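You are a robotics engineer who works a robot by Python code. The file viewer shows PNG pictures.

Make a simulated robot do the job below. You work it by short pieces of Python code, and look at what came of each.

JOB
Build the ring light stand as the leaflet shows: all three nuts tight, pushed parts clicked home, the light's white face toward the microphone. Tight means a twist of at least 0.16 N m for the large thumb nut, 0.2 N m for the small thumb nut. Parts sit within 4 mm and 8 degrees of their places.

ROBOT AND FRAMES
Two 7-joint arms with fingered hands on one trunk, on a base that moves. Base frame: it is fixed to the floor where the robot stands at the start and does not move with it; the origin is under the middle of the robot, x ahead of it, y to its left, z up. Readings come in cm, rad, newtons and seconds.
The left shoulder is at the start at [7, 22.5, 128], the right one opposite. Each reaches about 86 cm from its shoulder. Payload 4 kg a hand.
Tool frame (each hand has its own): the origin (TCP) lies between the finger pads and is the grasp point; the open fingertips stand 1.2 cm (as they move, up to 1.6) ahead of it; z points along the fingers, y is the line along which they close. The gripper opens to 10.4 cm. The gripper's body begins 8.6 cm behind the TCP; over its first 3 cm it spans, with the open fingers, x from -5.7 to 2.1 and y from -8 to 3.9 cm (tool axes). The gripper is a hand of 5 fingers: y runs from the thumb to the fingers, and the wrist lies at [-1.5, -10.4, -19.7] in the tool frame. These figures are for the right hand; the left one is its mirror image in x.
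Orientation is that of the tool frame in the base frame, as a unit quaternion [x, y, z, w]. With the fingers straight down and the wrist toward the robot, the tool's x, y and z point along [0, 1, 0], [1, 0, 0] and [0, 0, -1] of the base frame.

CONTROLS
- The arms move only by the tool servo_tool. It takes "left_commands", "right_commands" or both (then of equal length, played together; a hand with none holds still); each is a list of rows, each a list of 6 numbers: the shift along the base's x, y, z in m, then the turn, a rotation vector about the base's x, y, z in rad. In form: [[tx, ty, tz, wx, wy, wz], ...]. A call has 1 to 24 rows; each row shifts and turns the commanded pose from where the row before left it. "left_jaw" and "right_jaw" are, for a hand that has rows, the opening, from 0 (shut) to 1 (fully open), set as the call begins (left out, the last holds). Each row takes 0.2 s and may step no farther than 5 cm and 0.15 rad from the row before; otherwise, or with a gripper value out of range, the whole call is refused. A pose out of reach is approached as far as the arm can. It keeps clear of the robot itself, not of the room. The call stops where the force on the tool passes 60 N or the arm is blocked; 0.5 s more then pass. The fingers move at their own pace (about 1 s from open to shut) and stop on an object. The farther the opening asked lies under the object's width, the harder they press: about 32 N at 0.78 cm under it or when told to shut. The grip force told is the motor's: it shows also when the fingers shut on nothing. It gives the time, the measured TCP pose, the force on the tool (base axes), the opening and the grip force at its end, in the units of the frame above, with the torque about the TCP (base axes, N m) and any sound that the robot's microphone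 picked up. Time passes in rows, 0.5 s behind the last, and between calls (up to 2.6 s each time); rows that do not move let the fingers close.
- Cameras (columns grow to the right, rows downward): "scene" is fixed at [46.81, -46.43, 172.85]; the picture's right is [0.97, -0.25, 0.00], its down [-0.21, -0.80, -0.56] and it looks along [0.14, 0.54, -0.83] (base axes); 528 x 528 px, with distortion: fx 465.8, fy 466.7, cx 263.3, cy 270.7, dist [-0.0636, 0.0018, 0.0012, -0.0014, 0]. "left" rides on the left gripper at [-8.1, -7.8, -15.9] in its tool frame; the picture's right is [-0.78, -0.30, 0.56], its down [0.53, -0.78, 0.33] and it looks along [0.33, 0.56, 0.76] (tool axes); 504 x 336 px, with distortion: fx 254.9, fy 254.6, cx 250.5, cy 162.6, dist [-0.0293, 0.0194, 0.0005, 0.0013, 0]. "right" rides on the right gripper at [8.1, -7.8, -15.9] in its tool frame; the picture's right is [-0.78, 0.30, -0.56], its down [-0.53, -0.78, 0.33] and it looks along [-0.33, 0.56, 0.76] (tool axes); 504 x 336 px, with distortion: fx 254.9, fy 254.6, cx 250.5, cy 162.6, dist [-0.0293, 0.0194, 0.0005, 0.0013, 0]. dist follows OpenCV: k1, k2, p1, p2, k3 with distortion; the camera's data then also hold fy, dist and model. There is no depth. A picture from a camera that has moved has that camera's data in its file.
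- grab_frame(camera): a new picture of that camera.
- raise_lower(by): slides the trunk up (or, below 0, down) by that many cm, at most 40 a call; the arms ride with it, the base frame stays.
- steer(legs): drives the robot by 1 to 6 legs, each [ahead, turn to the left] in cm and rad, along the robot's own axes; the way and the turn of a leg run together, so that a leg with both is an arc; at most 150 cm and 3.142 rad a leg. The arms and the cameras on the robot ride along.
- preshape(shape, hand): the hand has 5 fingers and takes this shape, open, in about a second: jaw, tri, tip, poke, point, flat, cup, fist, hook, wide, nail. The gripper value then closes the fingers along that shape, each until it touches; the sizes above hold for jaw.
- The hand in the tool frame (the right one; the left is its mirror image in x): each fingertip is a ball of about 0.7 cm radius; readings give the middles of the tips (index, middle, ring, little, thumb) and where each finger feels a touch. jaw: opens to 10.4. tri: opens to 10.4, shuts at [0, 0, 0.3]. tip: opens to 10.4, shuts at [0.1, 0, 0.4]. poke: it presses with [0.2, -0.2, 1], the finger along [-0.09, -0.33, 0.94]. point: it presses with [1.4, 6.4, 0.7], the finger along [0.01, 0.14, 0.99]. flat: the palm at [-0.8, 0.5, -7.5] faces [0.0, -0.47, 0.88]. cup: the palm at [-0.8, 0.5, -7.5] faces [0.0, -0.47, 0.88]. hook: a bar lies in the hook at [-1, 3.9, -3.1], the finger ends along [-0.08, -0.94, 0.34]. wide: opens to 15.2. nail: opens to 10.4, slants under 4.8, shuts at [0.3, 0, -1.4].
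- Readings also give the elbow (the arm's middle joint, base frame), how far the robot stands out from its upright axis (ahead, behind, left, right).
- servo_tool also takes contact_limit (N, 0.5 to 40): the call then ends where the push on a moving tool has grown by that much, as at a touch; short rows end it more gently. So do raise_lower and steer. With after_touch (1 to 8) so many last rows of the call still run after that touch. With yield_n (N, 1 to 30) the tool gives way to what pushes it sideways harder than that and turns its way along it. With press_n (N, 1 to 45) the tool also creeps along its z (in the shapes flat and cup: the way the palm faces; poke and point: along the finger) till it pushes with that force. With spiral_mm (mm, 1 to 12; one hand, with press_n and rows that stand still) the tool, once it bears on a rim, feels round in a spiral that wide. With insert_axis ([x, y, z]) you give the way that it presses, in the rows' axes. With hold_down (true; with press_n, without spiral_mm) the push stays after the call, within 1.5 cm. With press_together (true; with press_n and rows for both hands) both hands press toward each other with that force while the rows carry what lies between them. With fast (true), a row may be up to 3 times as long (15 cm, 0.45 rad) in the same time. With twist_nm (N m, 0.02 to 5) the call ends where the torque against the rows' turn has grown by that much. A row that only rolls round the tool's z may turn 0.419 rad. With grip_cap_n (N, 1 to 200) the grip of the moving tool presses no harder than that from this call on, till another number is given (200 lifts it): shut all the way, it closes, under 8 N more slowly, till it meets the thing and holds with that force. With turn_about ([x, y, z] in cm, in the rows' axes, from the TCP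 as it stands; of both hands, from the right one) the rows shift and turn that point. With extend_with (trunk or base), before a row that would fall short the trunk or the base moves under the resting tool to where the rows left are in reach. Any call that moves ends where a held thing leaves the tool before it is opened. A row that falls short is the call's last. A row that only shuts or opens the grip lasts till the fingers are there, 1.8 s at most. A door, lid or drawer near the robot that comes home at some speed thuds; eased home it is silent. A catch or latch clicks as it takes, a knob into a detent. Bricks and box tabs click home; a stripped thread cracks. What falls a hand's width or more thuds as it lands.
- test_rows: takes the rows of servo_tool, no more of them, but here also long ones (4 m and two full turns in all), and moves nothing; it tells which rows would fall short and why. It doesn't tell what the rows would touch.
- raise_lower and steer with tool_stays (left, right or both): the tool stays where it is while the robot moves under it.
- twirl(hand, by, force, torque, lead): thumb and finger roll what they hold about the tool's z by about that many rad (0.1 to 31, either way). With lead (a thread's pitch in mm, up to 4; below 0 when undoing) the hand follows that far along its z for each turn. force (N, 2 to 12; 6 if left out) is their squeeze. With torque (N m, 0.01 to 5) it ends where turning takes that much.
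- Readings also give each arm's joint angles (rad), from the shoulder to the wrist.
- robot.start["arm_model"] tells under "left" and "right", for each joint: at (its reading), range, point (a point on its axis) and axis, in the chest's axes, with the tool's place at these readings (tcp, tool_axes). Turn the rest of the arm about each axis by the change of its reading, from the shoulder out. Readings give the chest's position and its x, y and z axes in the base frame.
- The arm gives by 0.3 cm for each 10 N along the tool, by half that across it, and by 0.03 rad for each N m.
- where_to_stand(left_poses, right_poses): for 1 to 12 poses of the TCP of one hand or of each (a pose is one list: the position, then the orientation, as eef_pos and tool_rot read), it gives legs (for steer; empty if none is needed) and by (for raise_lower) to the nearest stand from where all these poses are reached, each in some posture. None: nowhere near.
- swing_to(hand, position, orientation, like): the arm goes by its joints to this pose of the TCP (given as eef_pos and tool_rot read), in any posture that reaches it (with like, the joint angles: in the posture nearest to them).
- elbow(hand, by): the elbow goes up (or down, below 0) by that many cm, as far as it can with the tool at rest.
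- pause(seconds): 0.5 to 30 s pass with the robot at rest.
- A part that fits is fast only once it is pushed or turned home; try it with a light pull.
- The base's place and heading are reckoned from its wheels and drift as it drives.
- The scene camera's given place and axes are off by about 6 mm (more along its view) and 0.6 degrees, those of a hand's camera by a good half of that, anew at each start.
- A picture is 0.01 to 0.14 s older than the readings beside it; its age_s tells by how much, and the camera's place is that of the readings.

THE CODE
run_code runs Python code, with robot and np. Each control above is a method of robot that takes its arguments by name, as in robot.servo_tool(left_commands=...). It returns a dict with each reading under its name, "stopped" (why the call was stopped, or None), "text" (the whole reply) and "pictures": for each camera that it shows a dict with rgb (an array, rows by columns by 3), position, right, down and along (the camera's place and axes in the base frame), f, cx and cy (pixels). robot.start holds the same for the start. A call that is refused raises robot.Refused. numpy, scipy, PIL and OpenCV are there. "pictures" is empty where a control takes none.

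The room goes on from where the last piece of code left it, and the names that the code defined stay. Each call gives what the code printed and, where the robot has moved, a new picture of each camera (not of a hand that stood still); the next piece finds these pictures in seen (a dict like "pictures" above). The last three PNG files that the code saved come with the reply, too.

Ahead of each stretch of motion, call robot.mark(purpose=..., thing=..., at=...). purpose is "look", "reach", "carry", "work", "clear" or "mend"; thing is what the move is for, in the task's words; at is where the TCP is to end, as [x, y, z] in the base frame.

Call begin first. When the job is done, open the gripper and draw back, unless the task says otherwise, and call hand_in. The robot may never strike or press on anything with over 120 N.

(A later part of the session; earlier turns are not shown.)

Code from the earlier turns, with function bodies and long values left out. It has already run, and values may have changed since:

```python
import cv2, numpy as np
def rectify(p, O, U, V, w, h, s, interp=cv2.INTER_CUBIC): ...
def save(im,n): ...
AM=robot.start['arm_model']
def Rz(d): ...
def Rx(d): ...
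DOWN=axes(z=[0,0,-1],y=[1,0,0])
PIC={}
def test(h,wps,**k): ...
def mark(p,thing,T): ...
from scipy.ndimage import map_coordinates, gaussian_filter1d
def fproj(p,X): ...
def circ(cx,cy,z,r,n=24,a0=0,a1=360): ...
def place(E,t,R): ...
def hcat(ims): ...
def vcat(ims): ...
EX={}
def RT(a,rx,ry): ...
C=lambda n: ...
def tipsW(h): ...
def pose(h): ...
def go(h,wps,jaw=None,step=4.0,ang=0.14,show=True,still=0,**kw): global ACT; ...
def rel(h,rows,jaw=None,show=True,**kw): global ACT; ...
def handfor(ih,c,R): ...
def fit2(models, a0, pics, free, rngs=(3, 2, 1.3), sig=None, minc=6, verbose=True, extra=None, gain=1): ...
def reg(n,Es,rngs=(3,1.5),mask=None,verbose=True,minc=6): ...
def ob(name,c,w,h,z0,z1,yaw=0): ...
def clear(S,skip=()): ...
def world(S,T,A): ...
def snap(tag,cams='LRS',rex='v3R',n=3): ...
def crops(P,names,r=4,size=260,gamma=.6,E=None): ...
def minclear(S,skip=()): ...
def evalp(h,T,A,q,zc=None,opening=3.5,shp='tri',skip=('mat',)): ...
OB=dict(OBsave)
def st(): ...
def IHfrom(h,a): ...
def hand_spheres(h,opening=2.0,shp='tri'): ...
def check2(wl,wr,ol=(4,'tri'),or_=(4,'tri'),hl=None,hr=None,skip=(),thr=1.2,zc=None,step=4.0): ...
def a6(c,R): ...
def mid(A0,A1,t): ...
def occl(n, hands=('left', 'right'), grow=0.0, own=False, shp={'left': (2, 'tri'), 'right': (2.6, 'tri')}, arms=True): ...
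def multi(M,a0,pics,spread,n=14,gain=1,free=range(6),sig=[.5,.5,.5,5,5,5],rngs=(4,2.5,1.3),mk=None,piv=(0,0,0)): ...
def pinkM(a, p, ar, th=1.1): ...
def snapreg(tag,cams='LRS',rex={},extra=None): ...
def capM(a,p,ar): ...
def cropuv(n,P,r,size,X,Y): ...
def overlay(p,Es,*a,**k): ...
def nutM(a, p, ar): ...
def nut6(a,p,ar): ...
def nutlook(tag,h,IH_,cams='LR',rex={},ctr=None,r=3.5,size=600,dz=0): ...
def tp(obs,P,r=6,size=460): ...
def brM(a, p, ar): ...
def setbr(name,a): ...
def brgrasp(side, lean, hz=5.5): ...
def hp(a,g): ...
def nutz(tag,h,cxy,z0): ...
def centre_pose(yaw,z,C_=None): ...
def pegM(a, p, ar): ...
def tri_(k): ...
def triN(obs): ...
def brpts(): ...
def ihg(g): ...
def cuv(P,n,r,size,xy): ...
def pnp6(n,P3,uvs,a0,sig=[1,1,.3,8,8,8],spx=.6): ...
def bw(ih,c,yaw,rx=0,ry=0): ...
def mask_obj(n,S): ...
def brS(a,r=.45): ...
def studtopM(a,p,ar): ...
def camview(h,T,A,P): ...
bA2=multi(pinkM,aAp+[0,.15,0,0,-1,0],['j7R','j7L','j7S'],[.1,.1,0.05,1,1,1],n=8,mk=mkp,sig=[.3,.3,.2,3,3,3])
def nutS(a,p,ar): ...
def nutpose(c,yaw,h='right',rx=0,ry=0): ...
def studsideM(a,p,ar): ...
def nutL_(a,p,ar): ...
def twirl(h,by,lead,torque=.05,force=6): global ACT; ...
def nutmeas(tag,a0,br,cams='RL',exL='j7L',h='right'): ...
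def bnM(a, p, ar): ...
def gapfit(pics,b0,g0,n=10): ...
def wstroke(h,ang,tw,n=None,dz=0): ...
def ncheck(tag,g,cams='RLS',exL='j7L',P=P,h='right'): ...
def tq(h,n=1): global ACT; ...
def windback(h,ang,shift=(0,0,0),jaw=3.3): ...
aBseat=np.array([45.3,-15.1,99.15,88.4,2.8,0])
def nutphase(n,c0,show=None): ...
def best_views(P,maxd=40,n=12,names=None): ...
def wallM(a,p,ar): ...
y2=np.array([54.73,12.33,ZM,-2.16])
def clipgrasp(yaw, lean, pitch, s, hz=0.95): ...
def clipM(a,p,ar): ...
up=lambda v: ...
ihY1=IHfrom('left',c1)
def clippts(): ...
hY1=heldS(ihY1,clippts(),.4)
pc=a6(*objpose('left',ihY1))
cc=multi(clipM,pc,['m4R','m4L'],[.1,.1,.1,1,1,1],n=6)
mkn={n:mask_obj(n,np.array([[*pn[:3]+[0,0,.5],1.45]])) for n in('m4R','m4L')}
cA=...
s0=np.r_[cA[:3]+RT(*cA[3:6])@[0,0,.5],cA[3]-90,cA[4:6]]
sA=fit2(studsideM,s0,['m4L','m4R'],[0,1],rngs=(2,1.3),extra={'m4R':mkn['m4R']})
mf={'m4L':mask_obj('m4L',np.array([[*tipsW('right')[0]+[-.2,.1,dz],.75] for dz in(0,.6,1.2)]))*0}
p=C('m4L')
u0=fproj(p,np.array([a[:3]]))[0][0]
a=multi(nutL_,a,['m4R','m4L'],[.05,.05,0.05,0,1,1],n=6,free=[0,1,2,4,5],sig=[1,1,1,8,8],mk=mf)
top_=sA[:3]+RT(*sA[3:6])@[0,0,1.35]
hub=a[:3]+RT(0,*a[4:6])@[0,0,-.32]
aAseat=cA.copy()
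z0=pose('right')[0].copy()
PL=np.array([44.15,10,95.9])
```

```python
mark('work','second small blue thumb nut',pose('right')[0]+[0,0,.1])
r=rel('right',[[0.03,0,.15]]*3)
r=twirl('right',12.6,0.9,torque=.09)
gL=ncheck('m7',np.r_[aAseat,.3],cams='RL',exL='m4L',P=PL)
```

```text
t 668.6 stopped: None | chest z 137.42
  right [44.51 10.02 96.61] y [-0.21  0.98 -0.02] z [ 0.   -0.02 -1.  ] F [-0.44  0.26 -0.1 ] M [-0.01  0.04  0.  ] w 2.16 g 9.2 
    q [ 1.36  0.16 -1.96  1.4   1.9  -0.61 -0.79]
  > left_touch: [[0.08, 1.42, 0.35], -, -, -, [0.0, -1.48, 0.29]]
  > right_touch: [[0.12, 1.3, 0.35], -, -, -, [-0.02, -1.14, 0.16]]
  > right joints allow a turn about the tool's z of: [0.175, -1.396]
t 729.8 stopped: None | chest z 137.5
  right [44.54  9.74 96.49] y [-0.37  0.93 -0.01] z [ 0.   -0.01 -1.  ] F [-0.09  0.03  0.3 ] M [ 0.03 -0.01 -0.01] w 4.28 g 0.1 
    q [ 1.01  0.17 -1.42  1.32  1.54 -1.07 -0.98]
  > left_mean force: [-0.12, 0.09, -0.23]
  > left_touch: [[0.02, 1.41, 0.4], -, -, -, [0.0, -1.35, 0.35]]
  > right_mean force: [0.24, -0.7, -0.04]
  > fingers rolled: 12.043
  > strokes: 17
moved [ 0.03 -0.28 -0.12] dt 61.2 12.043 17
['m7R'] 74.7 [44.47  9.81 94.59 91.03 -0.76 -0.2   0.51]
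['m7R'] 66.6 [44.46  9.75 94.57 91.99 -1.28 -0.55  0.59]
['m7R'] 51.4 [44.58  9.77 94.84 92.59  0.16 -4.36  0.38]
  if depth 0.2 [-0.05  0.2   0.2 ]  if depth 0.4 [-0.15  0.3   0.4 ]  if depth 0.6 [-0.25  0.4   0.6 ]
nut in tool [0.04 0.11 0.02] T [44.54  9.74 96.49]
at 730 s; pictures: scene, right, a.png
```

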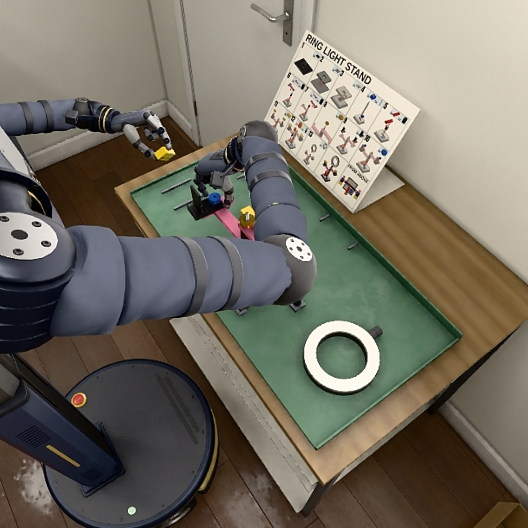

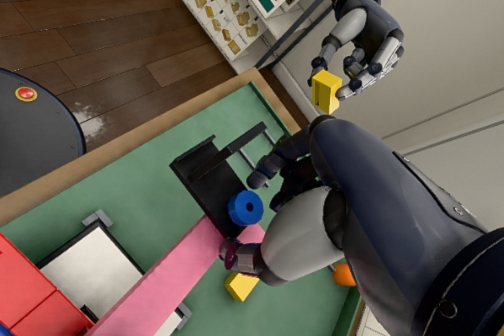

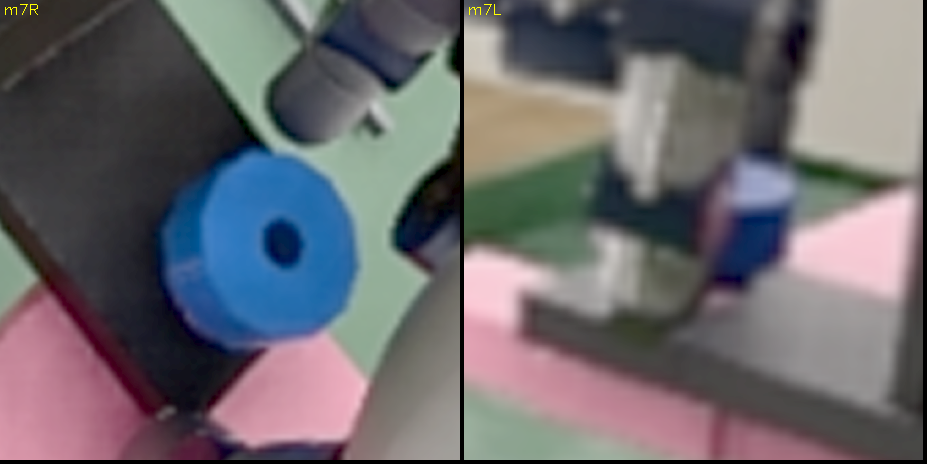

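```python
print(r['text'][:0]);snap('m7','S',rex=None,n=4)
occ=np.vstack([brS(aAseat,.6),[[44.3,10,96.3,1.6]],[[*pc[:3],3.2]]])
reg('m7R',st()+[pinkM(bA2,C('m7R'),bA2)],rngs=(3,1.5,1.2),mask=mask_obj('m7R',occ))
mkn={n:mask_obj(n,np.array([[44.25,9.95,96.3,1.45]])) for n in('m7R','m7L','m7S')}
cA=multi(brM,aAseat,['m7R','m7L','m7S'],[.1,.1,0.1,1,1,1],n=8,gain=.6,mk=mkn)
a=multi(nutL_,np.r_[44.25,9.9,95.8,0,0,0],['m7R','m7L','m7S'],[.1,.1,0.1,0,3,3],n=10,free=[0,1,2,4,5],sig=[1,1,1,12,12])
print('gap',a[2]-.32-.55-cA[2]);print(tipsW('right'))
save(crops(PL,['m7R','m7L','m7S'],r=3.4,size=460,E=lambda p:[nutL_(a,p,a),brM(cA,p,cA)]),'a.png')
for n in('m5R','m6R','m7R'):nutphase(n,a[:3]-[0,0,{'m5R':.4,'m6R':.6,'m7R':0}[n]])
```

```text
reg m7R [-0.07  0.05  0.06  0.05  0.13  0.06] 21 0.19
92.5 [44.41  9.78 94.32 89.32 -2.1  -0.2 ]
91.5 [44.4   9.82 94.32 89.53 -2.11 -0.17]
86.3 [44.38  9.9  94.37 90.87 -2.67 -0.37]
82.2 [44.33 10.   94.27 90.97  1.63  0.18]
108.1 [44.41  9.96 95.95  0.    0.56 -1.49]
108.0 [44.41  9.96 95.95  0.    0.54 -1.43]
107.7 [44.4   9.95 95.96  0.    0.21 -1.34]
107.4 [44.41  9.95 95.95  0.    0.38 -1.44]
gap 0.7611008948712765
[[ 43.45  12.39  96.07]
 [ 45.44   9.74 101.28]
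 [ 47.08  10.09 102.05]
 [ 48.24  10.4  102.69]
 [ 45.74   6.99  96.22]]
m5R phase 26.7 amp 0.008 158
m6R phase 26.6 amp 0.006 160
m7R phase 5.4 amp 0.014 149
at 730 s; pictures: a.png
```

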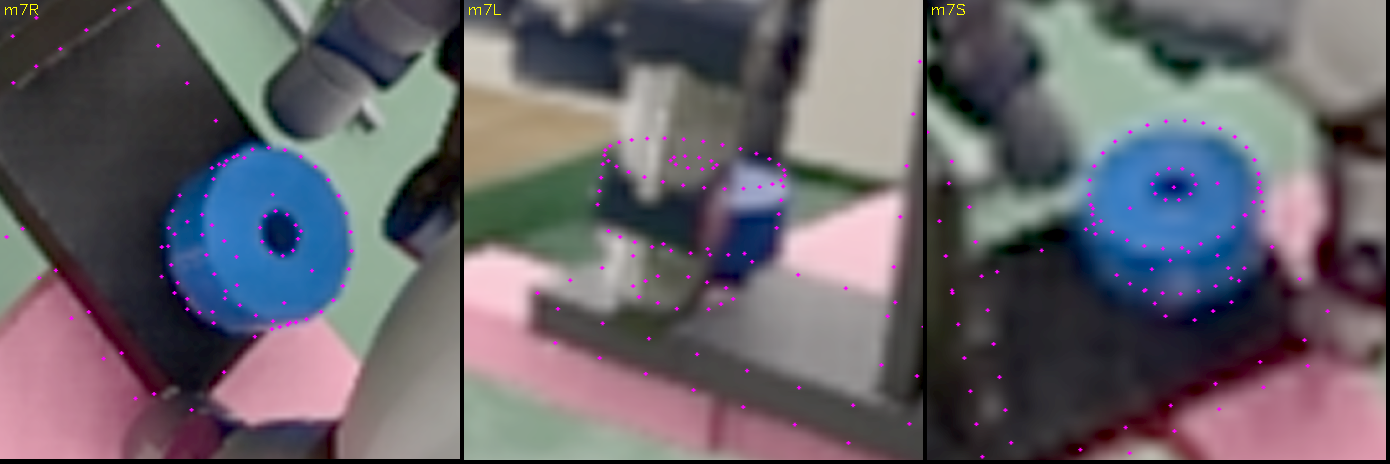

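```python
r=rel('right',[[.02,.16,.07]]*2,jaw=3.2/10.4,show=False)
def nutray(tag,h='right',cams='RL',exL='m4L',P=PL,c0=None):
    snap(tag,cams,rex=None,n=4);k=h[0].upper();o='L' if k=='R' else 'R'
    if o in cams:EX[tag+o]=EX[exL]
    EX[tag+k]=np.zeros(6);T,A=pose(h)
    a=fit2(nutL_,np.r_[T+A@[0,0,.85],0,0,0],[tag+k],[0,1],rngs=(5,3,1.5),verbose=False);c=a[:3]+[0,0,.5];p=C(tag+k);dt=A.T@(c-p['position']);ct=A.T@(p['position']-T)
    print('T',T,'yaw',round(np.degrees(np.arctan2(A[1,1],A[0,1]))),*[(ct+dt*(zt-ct[2])/dt[2]).round(2) for zt in(.2,.4,.6)])
    save(crops(P,[tag+c_ for c_ in cams],r=3.2,size=460,gamma=.6,E=lambda p:[nutL_(a,p,a)]),'a.png');return a
a=nutray('m8')
```

```text
T [44.57 10.07 96.62] yaw 112 [ 0.16 -0.19  0.2 ] [ 0.06 -0.1   0.4 ] [-0.03 -0.    0.6 ]
at 731 s; pictures: scene, right, a.png
```

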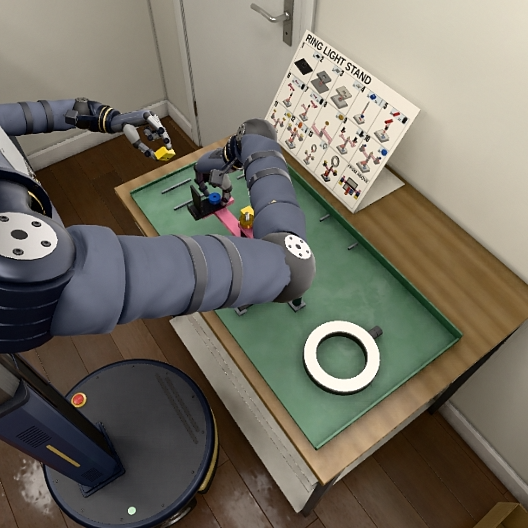

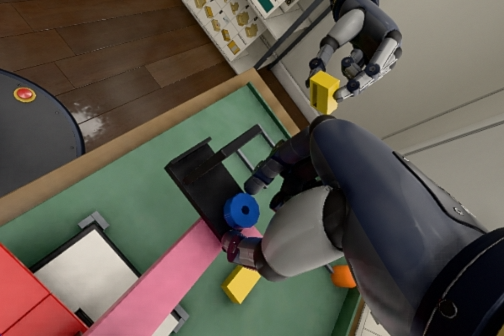

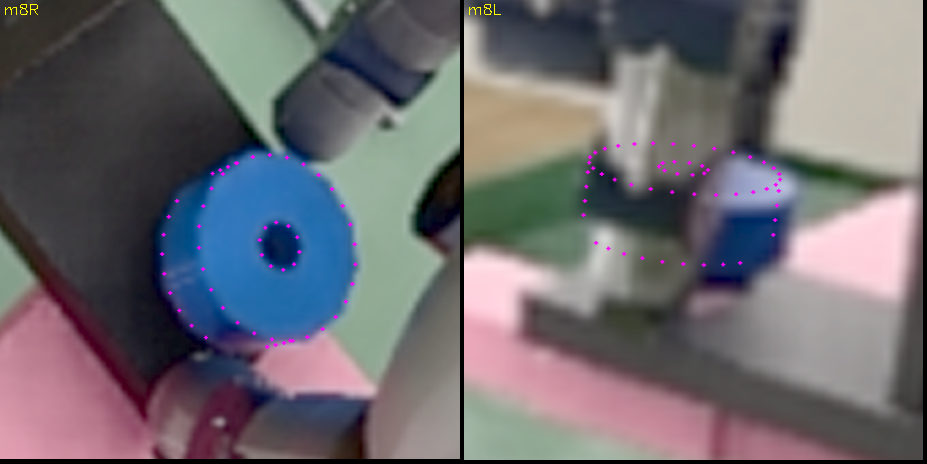

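```python
r=twirl('right',13,0.2,torque=.05)
a=nutray('m9')
```

```text
t 765.0 stopped: the twist at the wrist rose to the torque asked for | chest z 137.5
  right [44.53 10.1  96.58] y [-0.37  0.93 -0.01] z [ 0.   -0.01 -1.  ] F [0.73 0.27 0.1 ] M [ 0.03 -0.02  0.01] w 2.82 g 0.1 
    q [ 1.01  0.16 -1.42  1.32  1.54 -1.07 -0.97]
  > left_mean force: [-0.15, -0.06, -0.21]
  > left_touch: [[-0.01, 1.38, 0.43], -, -, -, [-0.01, -1.37, 0.29]]
  > right_mean force: [-0.27, 0.63, -0.05]
  > fingers rolled: 10.908
  > strokes: 16
  > stopped: the twist at the wrist rose to the torque asked for
moved [-0.03  0.02 -0.04] dt 34.3 10.908 16
T [44.53 10.1  96.58] yaw 112 [ 0.07 -0.36  0.2 ] [-0.03 -0.27  0.4 ] [-0.13 -0.18  0.6 ]
at 765 s; pictures: scene, a.png
```

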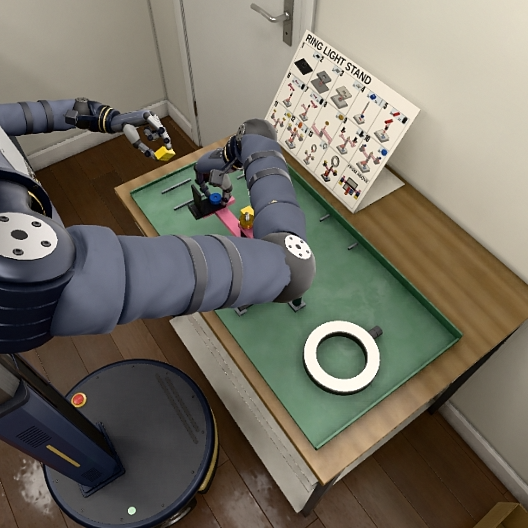

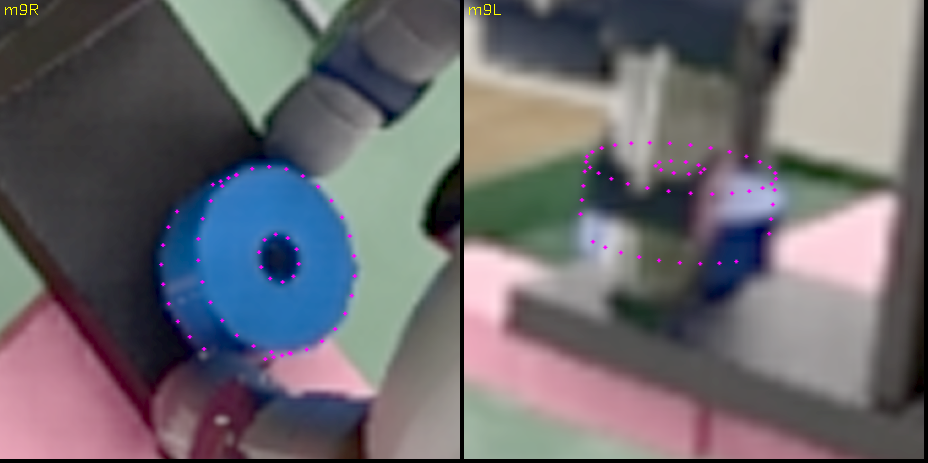

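```python
r=windback('right',.36,(.18,-.03,-.08))
a=nutray('m10',cams='RLS');ph0=nutphase('m10R',a[:3]);
```

```text
T [44.66 10.09 96.51] yaw 133 [ 0.1  -0.25  0.2 ] [-0.   -0.15  0.4 ] [-0.1  -0.06  0.6 ]
m10R phase 11.6 amp 0.009 144
at 767 s; pictures: scene, right, a.png
```

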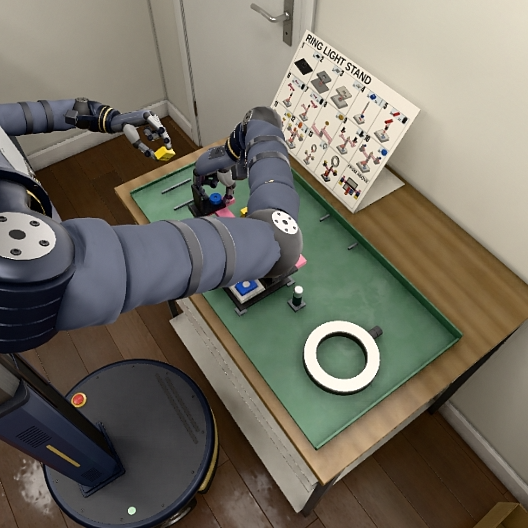

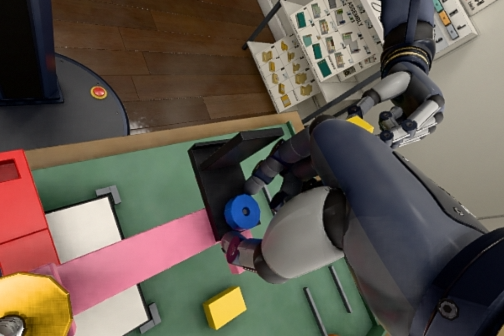

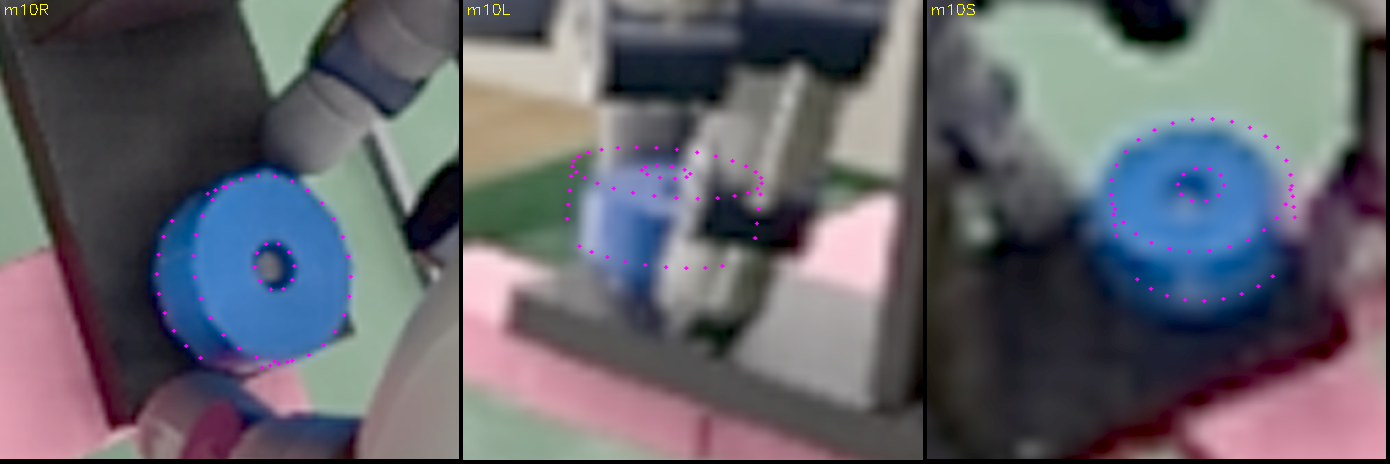

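```python
r=rel('right',[[0,0,0]]*3,jaw=0.0,grip_cap_n=15)
F=np.array(r['right_wrist_force']);tch=r['right_touch']
if np.linalg.norm(F)<3.2 and abs(tch[0][0])<.35 and abs(tch[4][0])<.35 and tch[0][2]<.8 and tch[4][2]<.8:
    r=wstroke('right',0.85,0.28)
    print(r.get('heard'))
a=nutray('m11');nutphase('m11R',a[:3]);
```

```text
t 768.5 stopped: None | chest z 137.5
  right [44.62 10.1  96.51] y [-0.68  0.74 -0.01] z [ 0.   -0.01 -1.  ] F [ 0.48  0.15 -0.2 ] M [0.02 0.02 0.  ] w 1.86 g 14.8 
    q [ 1.04  0.04 -1.41  1.11  1.67 -1.3  -1.39]
  > left_mean force: [0.12, 0.17, -0.1]
  > left_touch: [[-0.08, 1.38, 0.35], -, -, -, [0.07, -1.4, 0.35]]
  > right_mean force: [-0.18, 0.34, -0.07]
  > right_touch: [[0.03, 1.11, 0.42], -, -, -, [0.03, -1.3, 0.32]]
  > right joints allow a turn about the tool's z of: [2.793, -0.873]
t 773.7 stopped: stopped in row 14 (right hand): the torque grew by the amount asked; the commanded pose is now the measured one | chest z 137.55
  right [44.74 10.02 96.59] y [-0.01  1.   -0.01] z [-0.   -0.01 -1.  ] F [1.26 0.82 1.5 ] M [-0.03  0.01  0.26] w 1.93 g 15.2 
    q [ 0.98  0.24 -1.44  1.49  1.27 -0.91 -0.45]
  > left_touch: [[-0.02, 1.42, 0.43], -, -, -, [0.07, -1.41, 0.29]]
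  > right_touch: [[-0.02, 1.18, 0.49], -, -, -, [0.02, -1.39, 0.36]]
  > right joints allow a turn about the tool's z of: [2.094, -1.571]
  > stopped in row 14 (right hand): the torque grew by the amount asked; the commanded pose is now the measured one
yaw 132.6 -> 90.5
None
T [44.74 10.02 96.59] yaw 90 [-0.03 -0.28  0.2 ] [-0.13 -0.19  0.4 ] [-0.23 -0.09  0.6 ]
m11R phase 12.1 amp 0.011 155
at 774 s; pictures: scene, right, a.png
```

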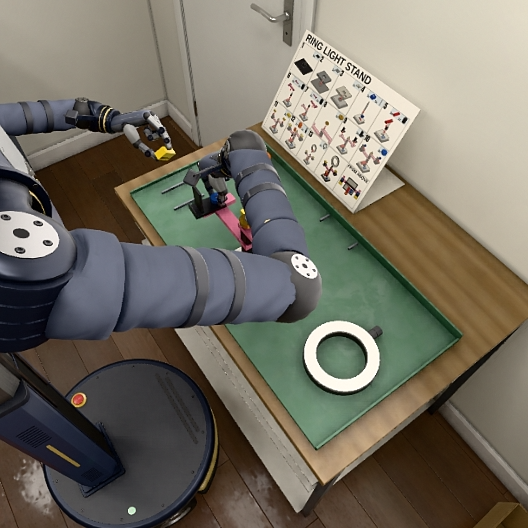

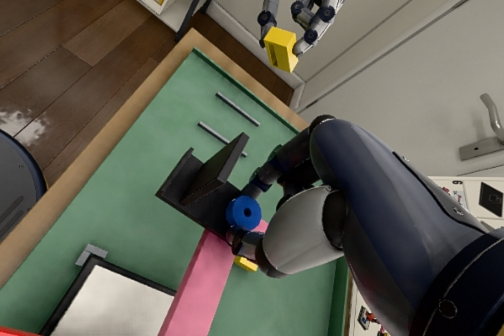

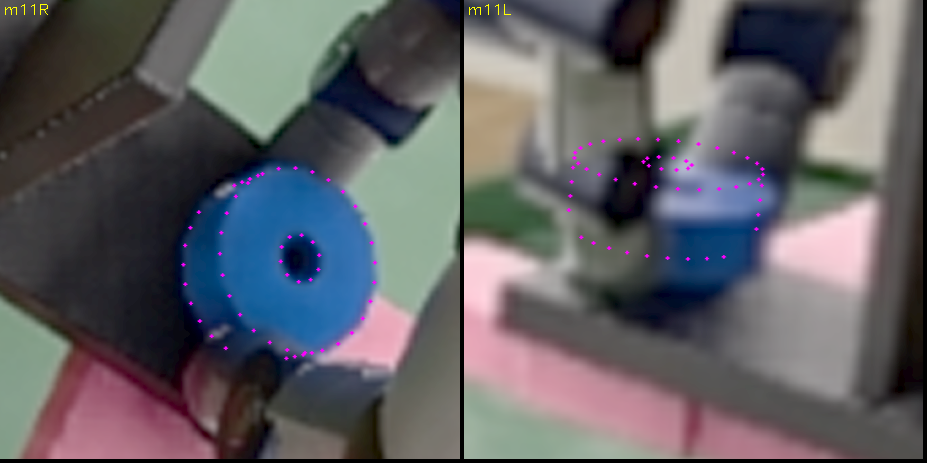

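```python
aAseat=np.array([44.35,9.9,94.45,90.5,-1.5,0]);setbr('brA',np.r_[aAseat[:4],0,0]);ob('nutLs',[44.35,9.95],2.5,2.5,95,96.5)
def sols(h,T,A,zc,n=14,opening=3.2,shp='tip',skip=('mat',)):
    lim=np.array(AM[h]['range']);rg=np.random.default_rng(0);out=[]
    for i in range(n):
        q0=np.array([rg.uniform(.3,1.6),rg.uniform(.1,1.),rg.uniform(-2.1,-1.),rg.uniform(.6,2.),rg.uniform(-2.5,2.5),rg.choice([-1.1,1.1]),rg.uniform(-2.6,2.6)])
        q,e,mg,ch,ca,el=evalp(h,T,A,q0,zc,opening,shp,skip)
        if e<.05 and mg>.08 and ca[0]>1.0 and -2.35<q[2]<-.6:out.append((round(float(mg),2),q.round(2),ca))
    out.sort(key=lambda o:-o[0]);return out
import time as _t;t0=_t.time()
cL=np.array([39.57,9.85,100.2]);cRr=np.array([40.52,-15.15,105.0])
for zc in(134,138,142):
    T,A=handfor(ihY1,cL,Rz(180));s=sols('left',T,A,zc,skip=('mat','brAu'));print(zc,T,s[:2])
print(_t.time()-t0)
```

```text
134 [ 39.58  10.64 101.69] [(0.57, array([ 1.57,  0.51, -2.  ,  1.6 , -0.85,  1.43,  0.81]), (19.6, 'stud')), (0.49, array([ 1.45,  0.55, -1.83,  1.6 , -0.96,  1.52,  0.88]), (19.6, 'stud'))]
138 [ 39.58  10.64 101.69] [(0.53, array([ 1.39,  0.52, -1.87,  1.54, -1.  ,  1.48,  0.82]), (19.6, 'stud')), (0.46, array([ 1.55,  0.46, -2.1 ,  1.54, -0.82,  1.35,  0.72]), (19.6, 'stud'))]
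142 [ 39.58  10.64 101.69] [(0.52, array([ 1.27,  0.5 , -1.81,  1.46, -1.09,  1.48,  0.79]), (19.6, 'stud')), (0.46, array([ 1.19,  0.51, -1.69,  1.46,  1.97, -1.55, -2.32]), (19.6, 'stud'))]
5.466425657272339
at 774 s; pictures: none, as the robot has not moved
```

```python
ob('clipL',cL[:2],2.9,4.5,100,102)
t0=_t.time();res=[]
for h in('left','right'):
  for yaw in(0,180,90,-90):
    op=3.9 if yaw%180==0 else 5.5
    for lean in(-40,-25,0,25,40):
        g_=clipgrasp(yaw,lean,0,0,1.05);T,A=hp(np.r_[y2,0,0],g_)
        ch=minclear(world(hand_spheres(h,op,'tip'),T,A),('mat','yel2'));cm=clear(world(hand_spheres(h,op,'tip'),T,A))['mat'][0]
        if ch[0]<1.2 or cm<-.1:continue
        ok=[zc for zc in(130,137.5) if sols(h,T,A,zc,n=5,opening=op,skip=('mat',))]
        if not ok:continue
        o=[]
        for cy in(0,180):
            T2,A2=hp(np.r_[cRr,cy,0,0],g_);c2=minclear(world(hand_spheres(h,op,'tip'),T2,A2),('brBu',));s=[(zc,sols(h,T2,A2,zc,n=6,opening=op)) for zc in(137.5,143)]
            o.append((cy,c2[0],[(zc,x[0][0]) for zc,x in s if x]))
        print(h,yaw,lean,'pick',ch,ok,o)
print(_t.time()-t0)
```

```text
left 0 -40 pick (4.8, 'nutLs') [130, 137.5] [(0, 4.2, [(137.5, 0.47), (143, 0.58)]), (180, 4.1, [])]
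left 0 -25 pick (2.2, 'nutLs') [130, 137.5] [(0, 4.2, [(137.5, 0.51), (143, 0.48)]), (180, 4.1, [])]
left -90 0 pick (3.4, 'hy0') [130, 137.5] [(0, 4.9, [(137.5, 0.5), (143, 0.51)]), (180, 4.9, [])]
22.52708411216736
at 774 s; pictures: none, as the robot has not moved
```

```python
OB.pop('clipL')
for zc in(134,138,142):
    T,A=handfor(ihY1,cRr,Rz(180));s=sols('left',T,A,zc,n=10,skip=('mat','brBu'));print(zc,T,s[:3],minclear(world(hand_spheres('left',3.9,'tip'),T,A),('brBu',)))
ob('clipR',cRr[:2],2.9,4.5,105,107)
for yaw,lean in((0,-25),(0,-30),(0,-40),(-90,0),(-90,-15),(-90,15)):
    op=3.9 if yaw%180==0 else 5.5;g_=clipgrasp(yaw,lean,0,0,1.05);o=[]
    for cy in(0,180):
        T2,A2=hp(np.r_[cL,cy,0,0],g_);c2=minclear(world(hand_spheres('left',op,'tip'),T2,A2),('brAu',));s=[(zc,sols('left',T2,A2,zc,n=8,opening=op)) for zc in(134,138,143)]
        o.append((cy,c2,[(zc,x[0][0],x[0][1].tolist()) for zc,x in s if x]))
    print(yaw,lean,o)
OB.pop('clipR');
```

```text
134 [ 40.53 -14.36 106.49] [(0.26, array([ 1.37, -0.14, -1.57,  1.03, -1.01,  1.64,  1.11]), (18.6, 'stud')), (0.25, array([ 1.27, -0.15, -1.39,  1.03,  1.95, -1.74, -1.98]), (17.5, 'stud')), (0.23, array([ 1.56, -0.17, -1.89,  1.03, -0.66,  1.49,  0.97]), (20.1, 'stud'))] (4.0, 'nutR')
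138 [ 40.53 -14.36 106.49] [(0.24, array([ 1.32, -0.16, -1.61,  0.97, -1.03,  1.6 ,  1.04]), (19.3, 'stud')), (0.23, array([ 1.21, -0.17, -1.43,  0.97,  1.91, -1.7 , -2.05]), (18.3, 'stud')), (0.2, array([ 1.5 , -0.2 , -1.95,  0.97, -0.67,  1.46,  0.92]), (20.3, 'nutR'))] (4.0, 'nutR')
142 [ 40.53 -14.36 106.49] [(0.21, array([ 1.26, -0.19, -1.66,  0.89, -1.06,  1.57,  0.97]), (19.8, 'stud')), (0.21, array([ 1.16, -0.19, -1.46,  0.89,  1.87, -1.67, -2.13]), (19.1, 'stud')), (0.2, array([ 1.1 , -0.2 , -1.35,  0.89,  1.75, -1.73, -2.11]), (18.6, 'stud'))] (4.0, 'nutR')
0 -25 [(0, (4.2, 'nutLs'), [(134, 0.11, [1.17, 1.02, -1.8, 2.41, 0.26, -1.01, 1.91]), (138, 0.19, [1.07, 0.99, -1.82, 2.32, 0.14, -0.96, 1.95]), (143, 0.32, [0.93, 0.95, -1.8, 2.2, 0.01, -0.89, 1.98])]), (180, (4.1, 'nutLs'), [(134, 0.17, [1.41, 0.22, -1.82, 1.46, -1.18, 1.83, 1.41]), (138, 0.23, [1.36, 0.19, -1.88, 1.39, -1.22, 1.78, 1.36]), (143, 0.3, [1.29, 0.14, -1.95, 1.27, -1.26, 1.71, 1.29])])]
0 -30 [(0, (4.2, 'nutLs'), [(134, 0.12, [1.08, 1.08, -1.73, 2.39, 0.22, -0.89, 1.92]), (138, 0.21, [1.1, 1.03, -1.88, 2.3, 0.06, -0.83, 2.06]), (143, 0.34, [0.95, 0.98, -1.84, 2.17, -0.08, -0.77, 2.1])]), (180, (4.1, 'nutLs'), [(134, 0.13, [1.41, 0.17, -1.85, 1.41, -1.18, 1.88, 1.45]), (138, 0.19, [1.36, 0.13, -1.91, 1.33, -1.22, 1.82, 1.4]), (143, 0.25, [1.28, 0.08, -1.98, 1.21, -1.26, 1.75, 1.33])])]
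0 -40 [(0, (4.2, 'nutLs'), [(134, 0.17, [0.06, 0.94, -0.62, 2.34, 0.49, -0.8, 1.29]), (138, 0.27, [1.07, 1.09, -1.91, 2.25, -0.15, -0.61, 2.29]), (143, 0.4, [0.89, 1.04, -1.83, 2.11, -0.3, -0.55, 2.36])]), (180, (4.1, 'nutLs'), [(138, 0.1, [1.34, 0.03, -1.98, 1.21, -1.21, 1.91, 1.46]), (143, 0.16, [1.26, -0.03, -2.04, 1.07, -1.25, 1.85, 1.38])])]
-90 0 [(0, (4.9, 'brAl'), [(134, 0.44, [0.85, 0.88, -1.13, 2.07, 1.44, -1.09, -0.56]), (138, 0.5, [0.79, 0.86, -1.18, 2.01, 1.4, -1.02, -0.62]), (143, 0.6, [0.72, 0.83, -1.22, 1.91, 1.36, -0.94, -0.71])]), (180, (4.9, 'brAl'), [(134, 0.25, [1.63, 0.2, -2.04, 1.91, -1.58, 1.76, 0.13]), (138, 0.34, [1.59, 0.16, -2.13, 1.85, -1.63, 1.67, 0.13]), (143, 0.33, [1.52, 0.1, -2.23, 1.75, -1.67, 1.57, 0.13])])]
-90 -15 [(0, (4.9, 'brAl'), [(134, 0.64, [0.82, 0.76, -1.03, 1.87, 1.64, -1.3, -0.6]), (138, 0.71, [0.76, 0.75, -1.07, 1.81, 1.6, -1.25, -0.67]), (143, 0.81, [1.0, 0.77, -1.52, 1.71, 1.78, -0.94, -0.8])]), (180, (4.9, 'brAl'), [(134, 0.32, [1.7, 0.11, -2.16, 2.04, -1.7, 1.69, 0.44]), (138, 0.31, [1.65, 0.06, -2.25, 1.97, -1.75, 1.61, 0.47]), (143, 0.31, [1.47, 0.08, -2.25, 1.87, 1.24, -1.65, -2.7])])]
-90 15 [(0, (4.8, 'brAl'), [(134, 0.27, [0.72, 0.93, -1.09, 2.25, -2.03, 0.99, 2.63]), (138, 0.33, [0.64, 0.92, -1.11, 2.18, -2.09, 0.92, 2.58]), (143, 0.44, [0.55, 0.88, -1.14, 2.07, -2.15, 0.83, 2.5])]), (180, (4.9, 'brAl'), [(134, 0.14, [1.55, 0.23, -1.95, 1.73, -1.48, 1.86, -0.15]), (138, 0.23, [1.51, 0.19, -2.03, 1.67, -1.51, 1.78, -0.16]), (143, 0.33, [1.45, 0.14, -2.12, 1.58, -1.55, 1.67, -0.19])])]
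at 774 s; pictures: none, as the robot has not moved
```

```python
tgt=np.array([41.05,-15.15,105.8]);res=[]
for yaw in(50,65,80,95):
  for tilt in(20,35,50,60):
    A=Rx(tilt)@Rz(yaw)@DOWN
    for x in(44,48,52):
      for y in(-22,-25,-28,-31):
        for z in(92,95,98,101):
            T=np.array([x,y,z],float);pos,uv_,d=camview('right',T,A,tgt)
            if not(40<uv_[0]<470 and 35<uv_[1]<300 and(uv_[0]<215 or uv_[1]<85)):continue
            el=np.degrees(np.arcsin((pos[2]-tgt[2])/d));az=np.degrees(np.arctan2(pos[0]-tgt[0],-(pos[1]-tgt[1])))
            if el>18 or abs(az)>30:continue
            c=minclear(world(hand_spheres('right',3.5,'tip'),T,A),())
            if c[0]>3:res.append((d,yaw,tilt,x,y,z,uv_.tolist(),round(el),round(az),c))
res.sort();print(len(res))
for r_ in res[:25]:print(r_)
```

```text
320
(17.3, 50, 35, 52, -22, 98, [45.0, 47.0], 16, -1, (4.9, 'pinkRT'))
(17.8, 50, 35, 48, -22, 98, [131.0, 60.0], 16, -14, (3.4, 'pinkRT'))
(19.6, 50, 50, 52, -22, 98, [47.0, 74.0], 5, -1, (5.1, 'pinkRT'))
(19.9, 65, 35, 52, -22, 101, [97.0, 70.0], 18, 1, (5.1, 'pinkRT'))
(20.1, 50, 50, 48, -22, 98, [123.0, 81.0], 5, -12, (3.7, 'brB'))
(20.1, 50, 50, 52, -22, 101, [53.0, 125.0], 14, -1, (5.9, 'pinkRT'))
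(20.3, 65, 35, 48, -22, 101, [161.0, 89.0], 17, -11, (3.6, 'brB'))
(20.6, 50, 35, 48, -25, 98, [120.0, 45.0], 13, -12, (6.1, 'brB'))
(20.6, 50, 50, 48, -22, 101, [123.0, 125.0], 13, -12, (4.3, 'brB'))
(21.0, 50, 60, 52, -22, 98, [49.0, 94.0], -1, -1, (5.3, 'pinkRT'))
(21.1, 65, 20, 44, -25, 98, [234.0, 37.0], 16, -22, (4.8, 'brB'))
(21.2, 50, 50, 44, -22, 95, [181.0, 45.0], -3, -23, (3.7, 'brB'))
(21.2, 50, 60, 52, -22, 101, [54.0, 141.0], 7, -1, (5.8, 'pinkRT'))
(21.3, 50, 60, 52, -22, 95, [43.0, 43.0], -9, -1, (5.4, 'pinkRT'))
(21.4, 50, 60, 48, -22, 98, [119.0, 98.0], -1, -11, (3.9, 'brB'))
(21.4, 65, 50, 52, -22, 98, [101.0, 48.0], -1, 1, (4.6, 'pinkRT'))
(21.5, 65, 50, 52, -22, 101, [93.0, 92.0], 7, 1, (5.6, 'pinkRT'))
(21.6, 50, 60, 48, -22, 101, [121.0, 139.0], 7, -11, (4.6, 'brB'))
(21.7, 50, 50, 44, -22, 101, [177.0, 125.0], 13, -23, (3.5, 'nutR'))
(21.7, 50, 60, 48, -22, 95, [116.0, 54.0], -9, -11, (4.1, 'pinkRT'))
(21.7, 65, 50, 48, -22, 98, [161.0, 69.0], -1, -10, (3.2, 'brB'))
(21.7, 80, 35, 48, -22, 101, [193.0, 83.0], 12, -6, (3.3, 'brB'))
(21.7, 80, 35, 52, -22, 101, [143.0, 54.0], 12, 4, (4.8, 'pinkRT'))
(21.8, 50, 35, 44, -25, 98, [177.0, 55.0], 13, -23, (5.5, 'brB'))
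(21.8, 65, 50, 48, -22, 101, [152.0, 107.0], 7, -10, (4.0, 'nutR'))
at 774 s; pictures: none, as the robot has not moved
```

```python
ims=[];ccs=[]
for n in('m4R','m5R','m7R','m8R','m9R','m11R'):
    c_=multi(clipM,cc,[n],[.1,.1,.1,1,1,1],n=3,sig=[.4,.4,.4,1,1,1]);R=RT(*c_[3:6])
    im=rectify(C(n),c_[:3]+R@[-1.9,2.7,0],R@[1,0,0],R@[0,-1,0],3.8,5.4,60).copy();im=(255*(im/255.)**.8).astype(np.uint8)
    for x in(-1.42,-1,-.5,0,1.42):cv2.line(im,(int((x+1.9)*60),0),(int((x+1.9)*60),14),(255,0,0),1)
    for y in(-2.22,-1.75,1.75,2.22):cv2.line(im,(0,int((2.7-y)*60)),(14,int((2.7-y)*60)),(255,0,0),1)
    ims.append(im);print(n,(R.T@(C(n)['position']-c_[:3])).round(1))
save(hcat(ims),'a.png')
save(crops(cc[:3],['m7R','m8R','m11R'],r=3,size=460,gamma=1),'b.png')
```

```text
30.3 [ 41.76  28.05  96.14 -38.9  -61.82   0.45]
28.9 [ 41.77  27.8   96.26 -36.54 -61.91  -0.06]
28.5 [ 41.76  27.79  96.27 -36.47 -61.89   0.23]
m4R [ 14.6 -24.1 -15.3]
30.8 [ 41.71  28.08  96.27 -39.13 -61.49   0.54]
29.8 [ 41.72  27.86  96.37 -37.   -61.34   0.16]
28.0 [ 41.71  27.81  96.39 -36.91 -61.43   0.52]
m5R [ 14.2 -22.9 -16. ]
27.1 [ 41.86  28.06  96.26 -38.27 -61.75   0.38]
27.1 [ 41.86  28.06  96.26 -38.77 -61.37   0.58]
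26.5 [ 41.85  28.06  96.27 -38.12 -61.8    0.86]
m7R [ 15.6 -22.7 -17.2]
25.7 [ 41.99  27.96  96.18 -39.03 -61.5    0.64]
24.0 [ 41.96  27.92  96.23 -38.16 -62.27   0.7 ]
23.6 [ 41.95  27.96  96.21 -37.89 -62.46   1.14]
m8R [ 16.  -22.5 -16.7]
26.7 [ 41.95  27.85  96.25 -38.94 -61.7    0.64]
25.5 [ 41.94  27.93  96.21 -38.08 -62.29   0.33]
24.6 [ 41.94  27.9   96.22 -37.61 -62.22   0.73]
m9R [ 15.8 -22.3 -16.7]
32.3 [ 42.07  27.95  96.28 -39.55 -61.02   0.64]
30.9 [ 42.07  27.87  96.32 -38.43 -60.98   0.25]
29.4 [ 42.08  27.96  96.27 -38.42 -61.31   0.72]
m11R [ 13.  -23.6 -14.6]
at 774 s; pictures: a.png, b.png
```

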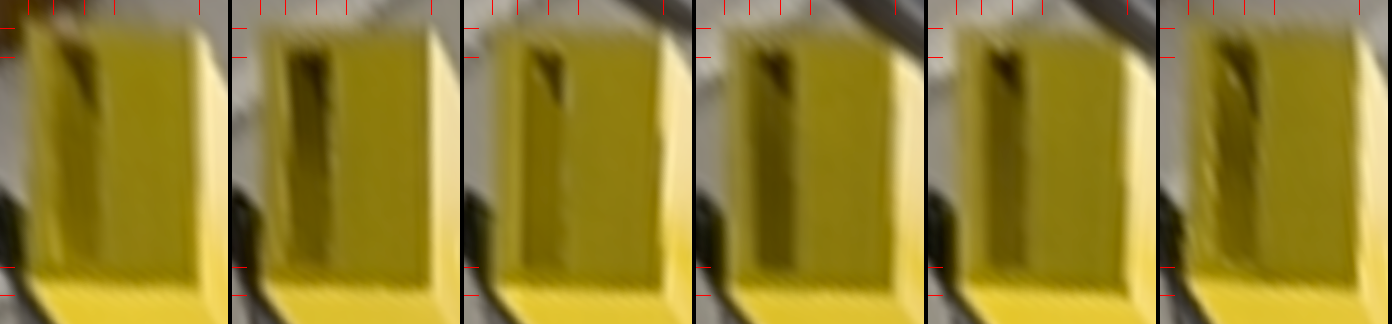

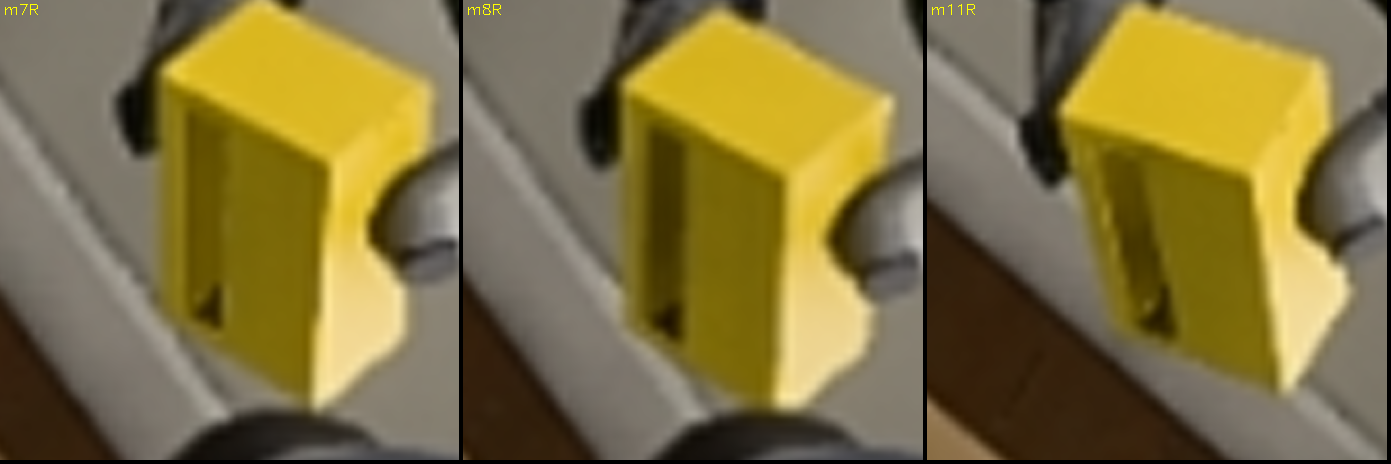

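```python
from scipy.signal import find_peaks
for n in('m4R','m5R','m7R','m8R','m9R','m11R'):
    c_=fit2(clipM,np.r_[41.85,27.95,96.25,-38.7,-61.7,.5],[n],range(6),rngs=(4,2.5,1.3),sig=[.4,.4,.4,1,1,1],verbose=False);R=RT(*c_[3:6]);p=C(n);im=PIC[n]['f32']
    xs=np.linspace(-1.9,1.9,191);ys=np.linspace(-1.0,.3,14)
    X=c_[:3]+np.stack(np.broadcast_arrays(xs[None,:],ys[:,None],0*xs[None,:]),-1)@R.T;uv=fproj(p,X.reshape(-1,3))
    V=np.stack([map_coordinates(im[...,k],[uv[:,1],uv[:,0]],order=3).reshape(len(ys),-1).mean(0) for k in range(3)],1)
    L_=V[:,0]+V[:,1];gl=np.gradient(L_);gy=np.gradient(V[:,0]-V[:,2])
    f=lambda g,a,b,s:xs[(xs>a)&(xs<b)][np.argmax(s*g[(xs>a)&(xs<b)])]
    e=[f(gy,-1.8,-1.1,1),f(gl,-1.2,-.65,-1),f(gl,-.6,0,1),f(gl,1,1.8,1)];print(n,np.round(e,2),'slot centre from right edge %.2f'%(e[3]-(e[1]+e[2])/2),'from left %.2f'%((e[1]+e[2])/2-e[0]),'w %.2f'%(e[2]-e[1]))
```

```text
m4R [-1.4  -0.94 -0.24  1.42] slot centre from right edge 2.01 from left 0.81 w 0.70
m5R [-1.4  -0.96 -0.26  1.42] slot centre from right edge 2.03 from left 0.79 w 0.70
m7R [-1.4  -0.94 -0.28  1.4 ] slot centre from right edge 2.01 from left 0.79 w 0.66
m8R [-1.42 -0.96 -0.26  1.4 ] slot centre from right edge 2.01 from left 0.81 w 0.70
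m9R [-1.42 -0.94 -0.26  1.42] slot centre from right edge 2.02 from left 0.82 w 0.68
m11R [-1.42 -0.94 -0.28  1.42] slot centre from right edge 2.03 from left 0.81 w 0.66
at 774 s; pictures: none, as the robot has not moved
```

```python
ihY1=IHfrom('left',cc) if False else ihY1
def upright_top(b):R=RT(*b[3:6]);return b[:3]+R@[0,4.24,6.6],R
def clip_on(b,dz):
    c,R=upright_top(b);Rc=R@Rz(90);return c+Rc@[.61,0,dz],Rc
cH,RH=clip_on(aBseat,.7);print(cH,a6(cH,RH))
PH=handfor(ihY1,cH,RH)
T,A=pose('right');AO=Rx(42)@Rz(62)@DOWN;TO=np.array([49.5,-26,99.])
wr=[(T+[0,0,3],A,1.5),(np.array([50,5,103.5]),A),(np.array([54,-13,104.5]),mid(A,AO,.4)),(np.array([52.5,-23,102.]),mid(A,AO,.9)),(TO,AO)]
wl=[handfor(ihY1,[41,25,103],Rx(-48)@Rz(-55)),handfor(ihY1,[40,17,109],Rx(-25)@Rz(-95)),handfor(ihY1,[39.5,0,110.5],Rx(-5)@Rz(-150)),(PH[0]+[0,1.5,2.6],PH[1]),(PH[0]+[0,0,1.2],PH[1],1.5),(PH[0],PH[1],1.)]
q=check2(wl,wr,(2.9,'tip'),(3.5,'tip'),hY1,None,skip=('mat','nutLs','studL','brA'),thr=2.5)
test('left',wl);test('right',wr);print(camview('right',TO,AO,tgt))
```

```text
[ 40.45 -15.32 106.45] [ 40.45 -15.32 106.45 178.4    2.8    0.  ]
n 26 between (np.float64(9.5), 3)
  left err 0.00 q [ 1.11 -0.25 -1.15  0.93  1.63 -1.92 -1.99] elbow [ 36.  12. 124.]
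  right err 0.00 q [ 0.39  0.9  -0.67  1.22  2.49 -1.12 -1.51] elbow [ 17. -48. 118.]
     ('left', 'brBu') (0.6, 25, [0.6, -1.2, 1.2])
     ('right', 'pinkL') (2.1, 0, [-0.0, -2.4, 0.3])
     ('right', 'pinkLT') (2.2, 0, [0.1, 2.3, 0.4])
left hand would fall short: row 3, 4, 5, 6, 7, 8 (row 3: the arm would meet the other arm; short by 0.3 cm and 0.017 rad; the last pose is in reach with the trunk moved by -15.0 cm; with extend_with the robot looks for a place from which the rows are in reach)
left fingertips at the last pose, as now bent (base frame): [[58.3, -0.5, 107.9], [60.8, 0.4, 114.0], [61.5, -1.0, 114.9], [62.0, -2.0, 115.5], [61.9, 0.6, 107.6]]
every row is in reach
right fingertips at the last pose, as now bent (base frame): [[72.5, -6.2, 99.6], [74.5, -11.4, 102.9], [76.1, -12.1, 102.8], [77.4, -12.6, 102.8], [72.1, -8.9, 97.6]]
(array([ 38.7, -38.9, 108.8]), array([128.,  57.]), 24.1)
at 774 s; pictures: scene
```

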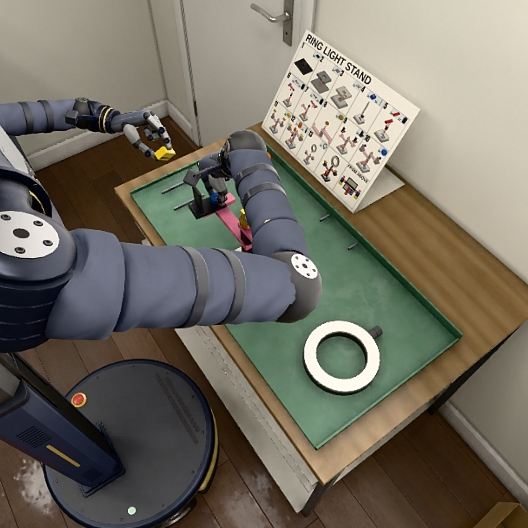

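```python
mark('clear','second small blue thumb nut',TO)
r=rel('right',[[0,0,0]],jaw=3.6/10.4,show=False)
T,A=pose('right');wr[0]=(T+[0,0,3],A,1.5)
r=go('right',wr)
test('left',wl)
snap('n1','LRS',rex=None,n=4);EX['n1L']=EX['m4L'];EX['n1R']=np.zeros(6)
save(crops(PL,['n1L','n1S'],r=4,size=500,gamma=.6),'a.png')
```

```text
t 779.0 stopped: None | chest z 137.56
  right [ 49.47 -25.91  99.12] y [0.48 0.65 0.59] z [ 0.01  0.67 -0.74] F [-0.51 -0.24 -0.2 ] M [ 0.02 -0.02  0.02] w 3.64 g 0.1 
    q [ 0.4   0.91 -0.68  1.23  2.5  -1.11 -1.51]
  > left_touch: [[-0.03, 1.38, 0.36], -, -, -, [0.02, -1.37, 0.26]]
  > right joints allow a turn about the tool's z of: [0.873, -1.745]
every row is in reach
left fingertips at the last pose, as now bent (base frame): [[58.3, -0.5, 107.9], [60.8, 0.4, 114.0], [61.5, -1.0, 114.9], [62.0, -2.0, 115.5], [61.9, 0.6, 107.6]]
at 779 s; pictures: scene, right, a.png
```

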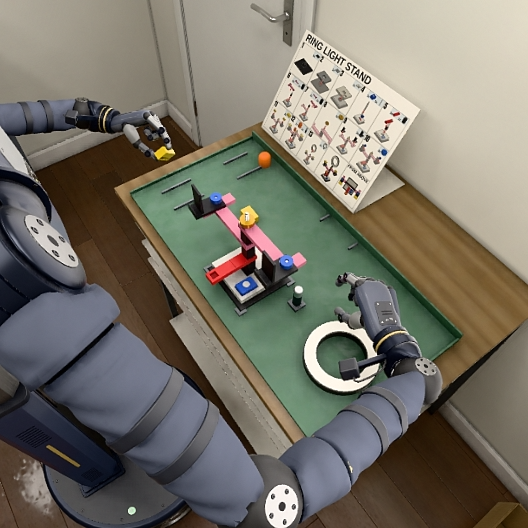

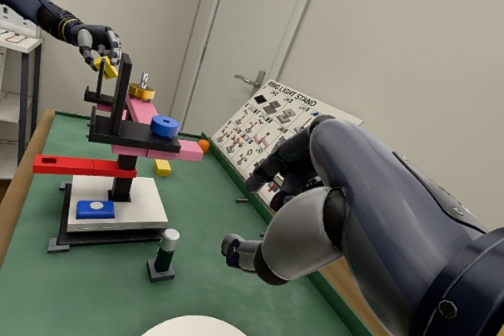

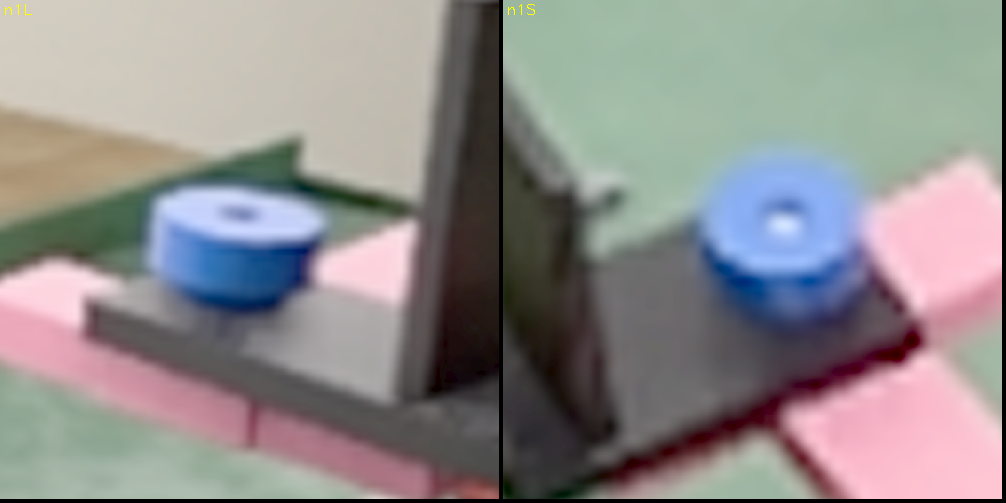

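```python
reg('n1R',st(),rngs=(3,1.5,1.2),mask=occl('n1R'));reg('n1L',st(),rngs=(3,1.5,1.2),mask=mask_obj('n1L',np.array([[*pc[:3],3.2]])))
def brN(a,p,ar):
    return bnM(np.r_[a[:6],0.],p,np.r_[ar[:6],0.])
cB=multi(brN,aBseat,['n1R','n1L','n1S'],[.1,.1,0.1,1,1,1],n=8,gain=.6)
cA=multi(brN,aAseat,['n1L','n1S'],[.1,.1,0.1,1,1,1],n=8,gain=.6)
save(vcat([crops(cB[:3]+[-2,0,3],['n1R','n1L','n1S'],r=5.5,size=460,E=lambda p:[brN(cB,p,cB)]),crops(cA[:3]+[-2,0,3],['n1R','n1L','n1S'],r=5.5,size=460,E=lambda p:[brN(cA,p,cA)])]),'a.png')
print(upright_top(cB)[0],upright_top(cA)[0])
```

```text
reg n1R [-0.04  0.    0.09 -0.04 -0.03  0.03] 75 0.14
reg n1L [-0.02  0.08 -0.03  0.09 -0.   -0.01] 104 0.14
203.5 [ 45.31 -15.01  99.34  90.26   3.5   -0.74]
203.2 [ 45.31 -15.    99.34  90.21   3.56  -0.74]
202.9 [ 45.31 -15.01  99.34  90.22   3.51  -0.75]
200.9 [ 45.3  -14.99  99.32  90.28   3.58  -0.64]
151.8 [44.77  9.88 94.69 86.46 -2.15 -1.74]
132.7 [44.77  9.92 94.71 92.86 -1.94 -2.25]
132.6 [44.77  9.93 94.71 92.73 -1.72 -2.25]
132.5 [44.78  9.93 94.7  92.87 -1.41 -2.29]
[ 40.98 -15.42 105.87] [ 40.34  10.39 101.14]
at 779 s; pictures: a.png
```

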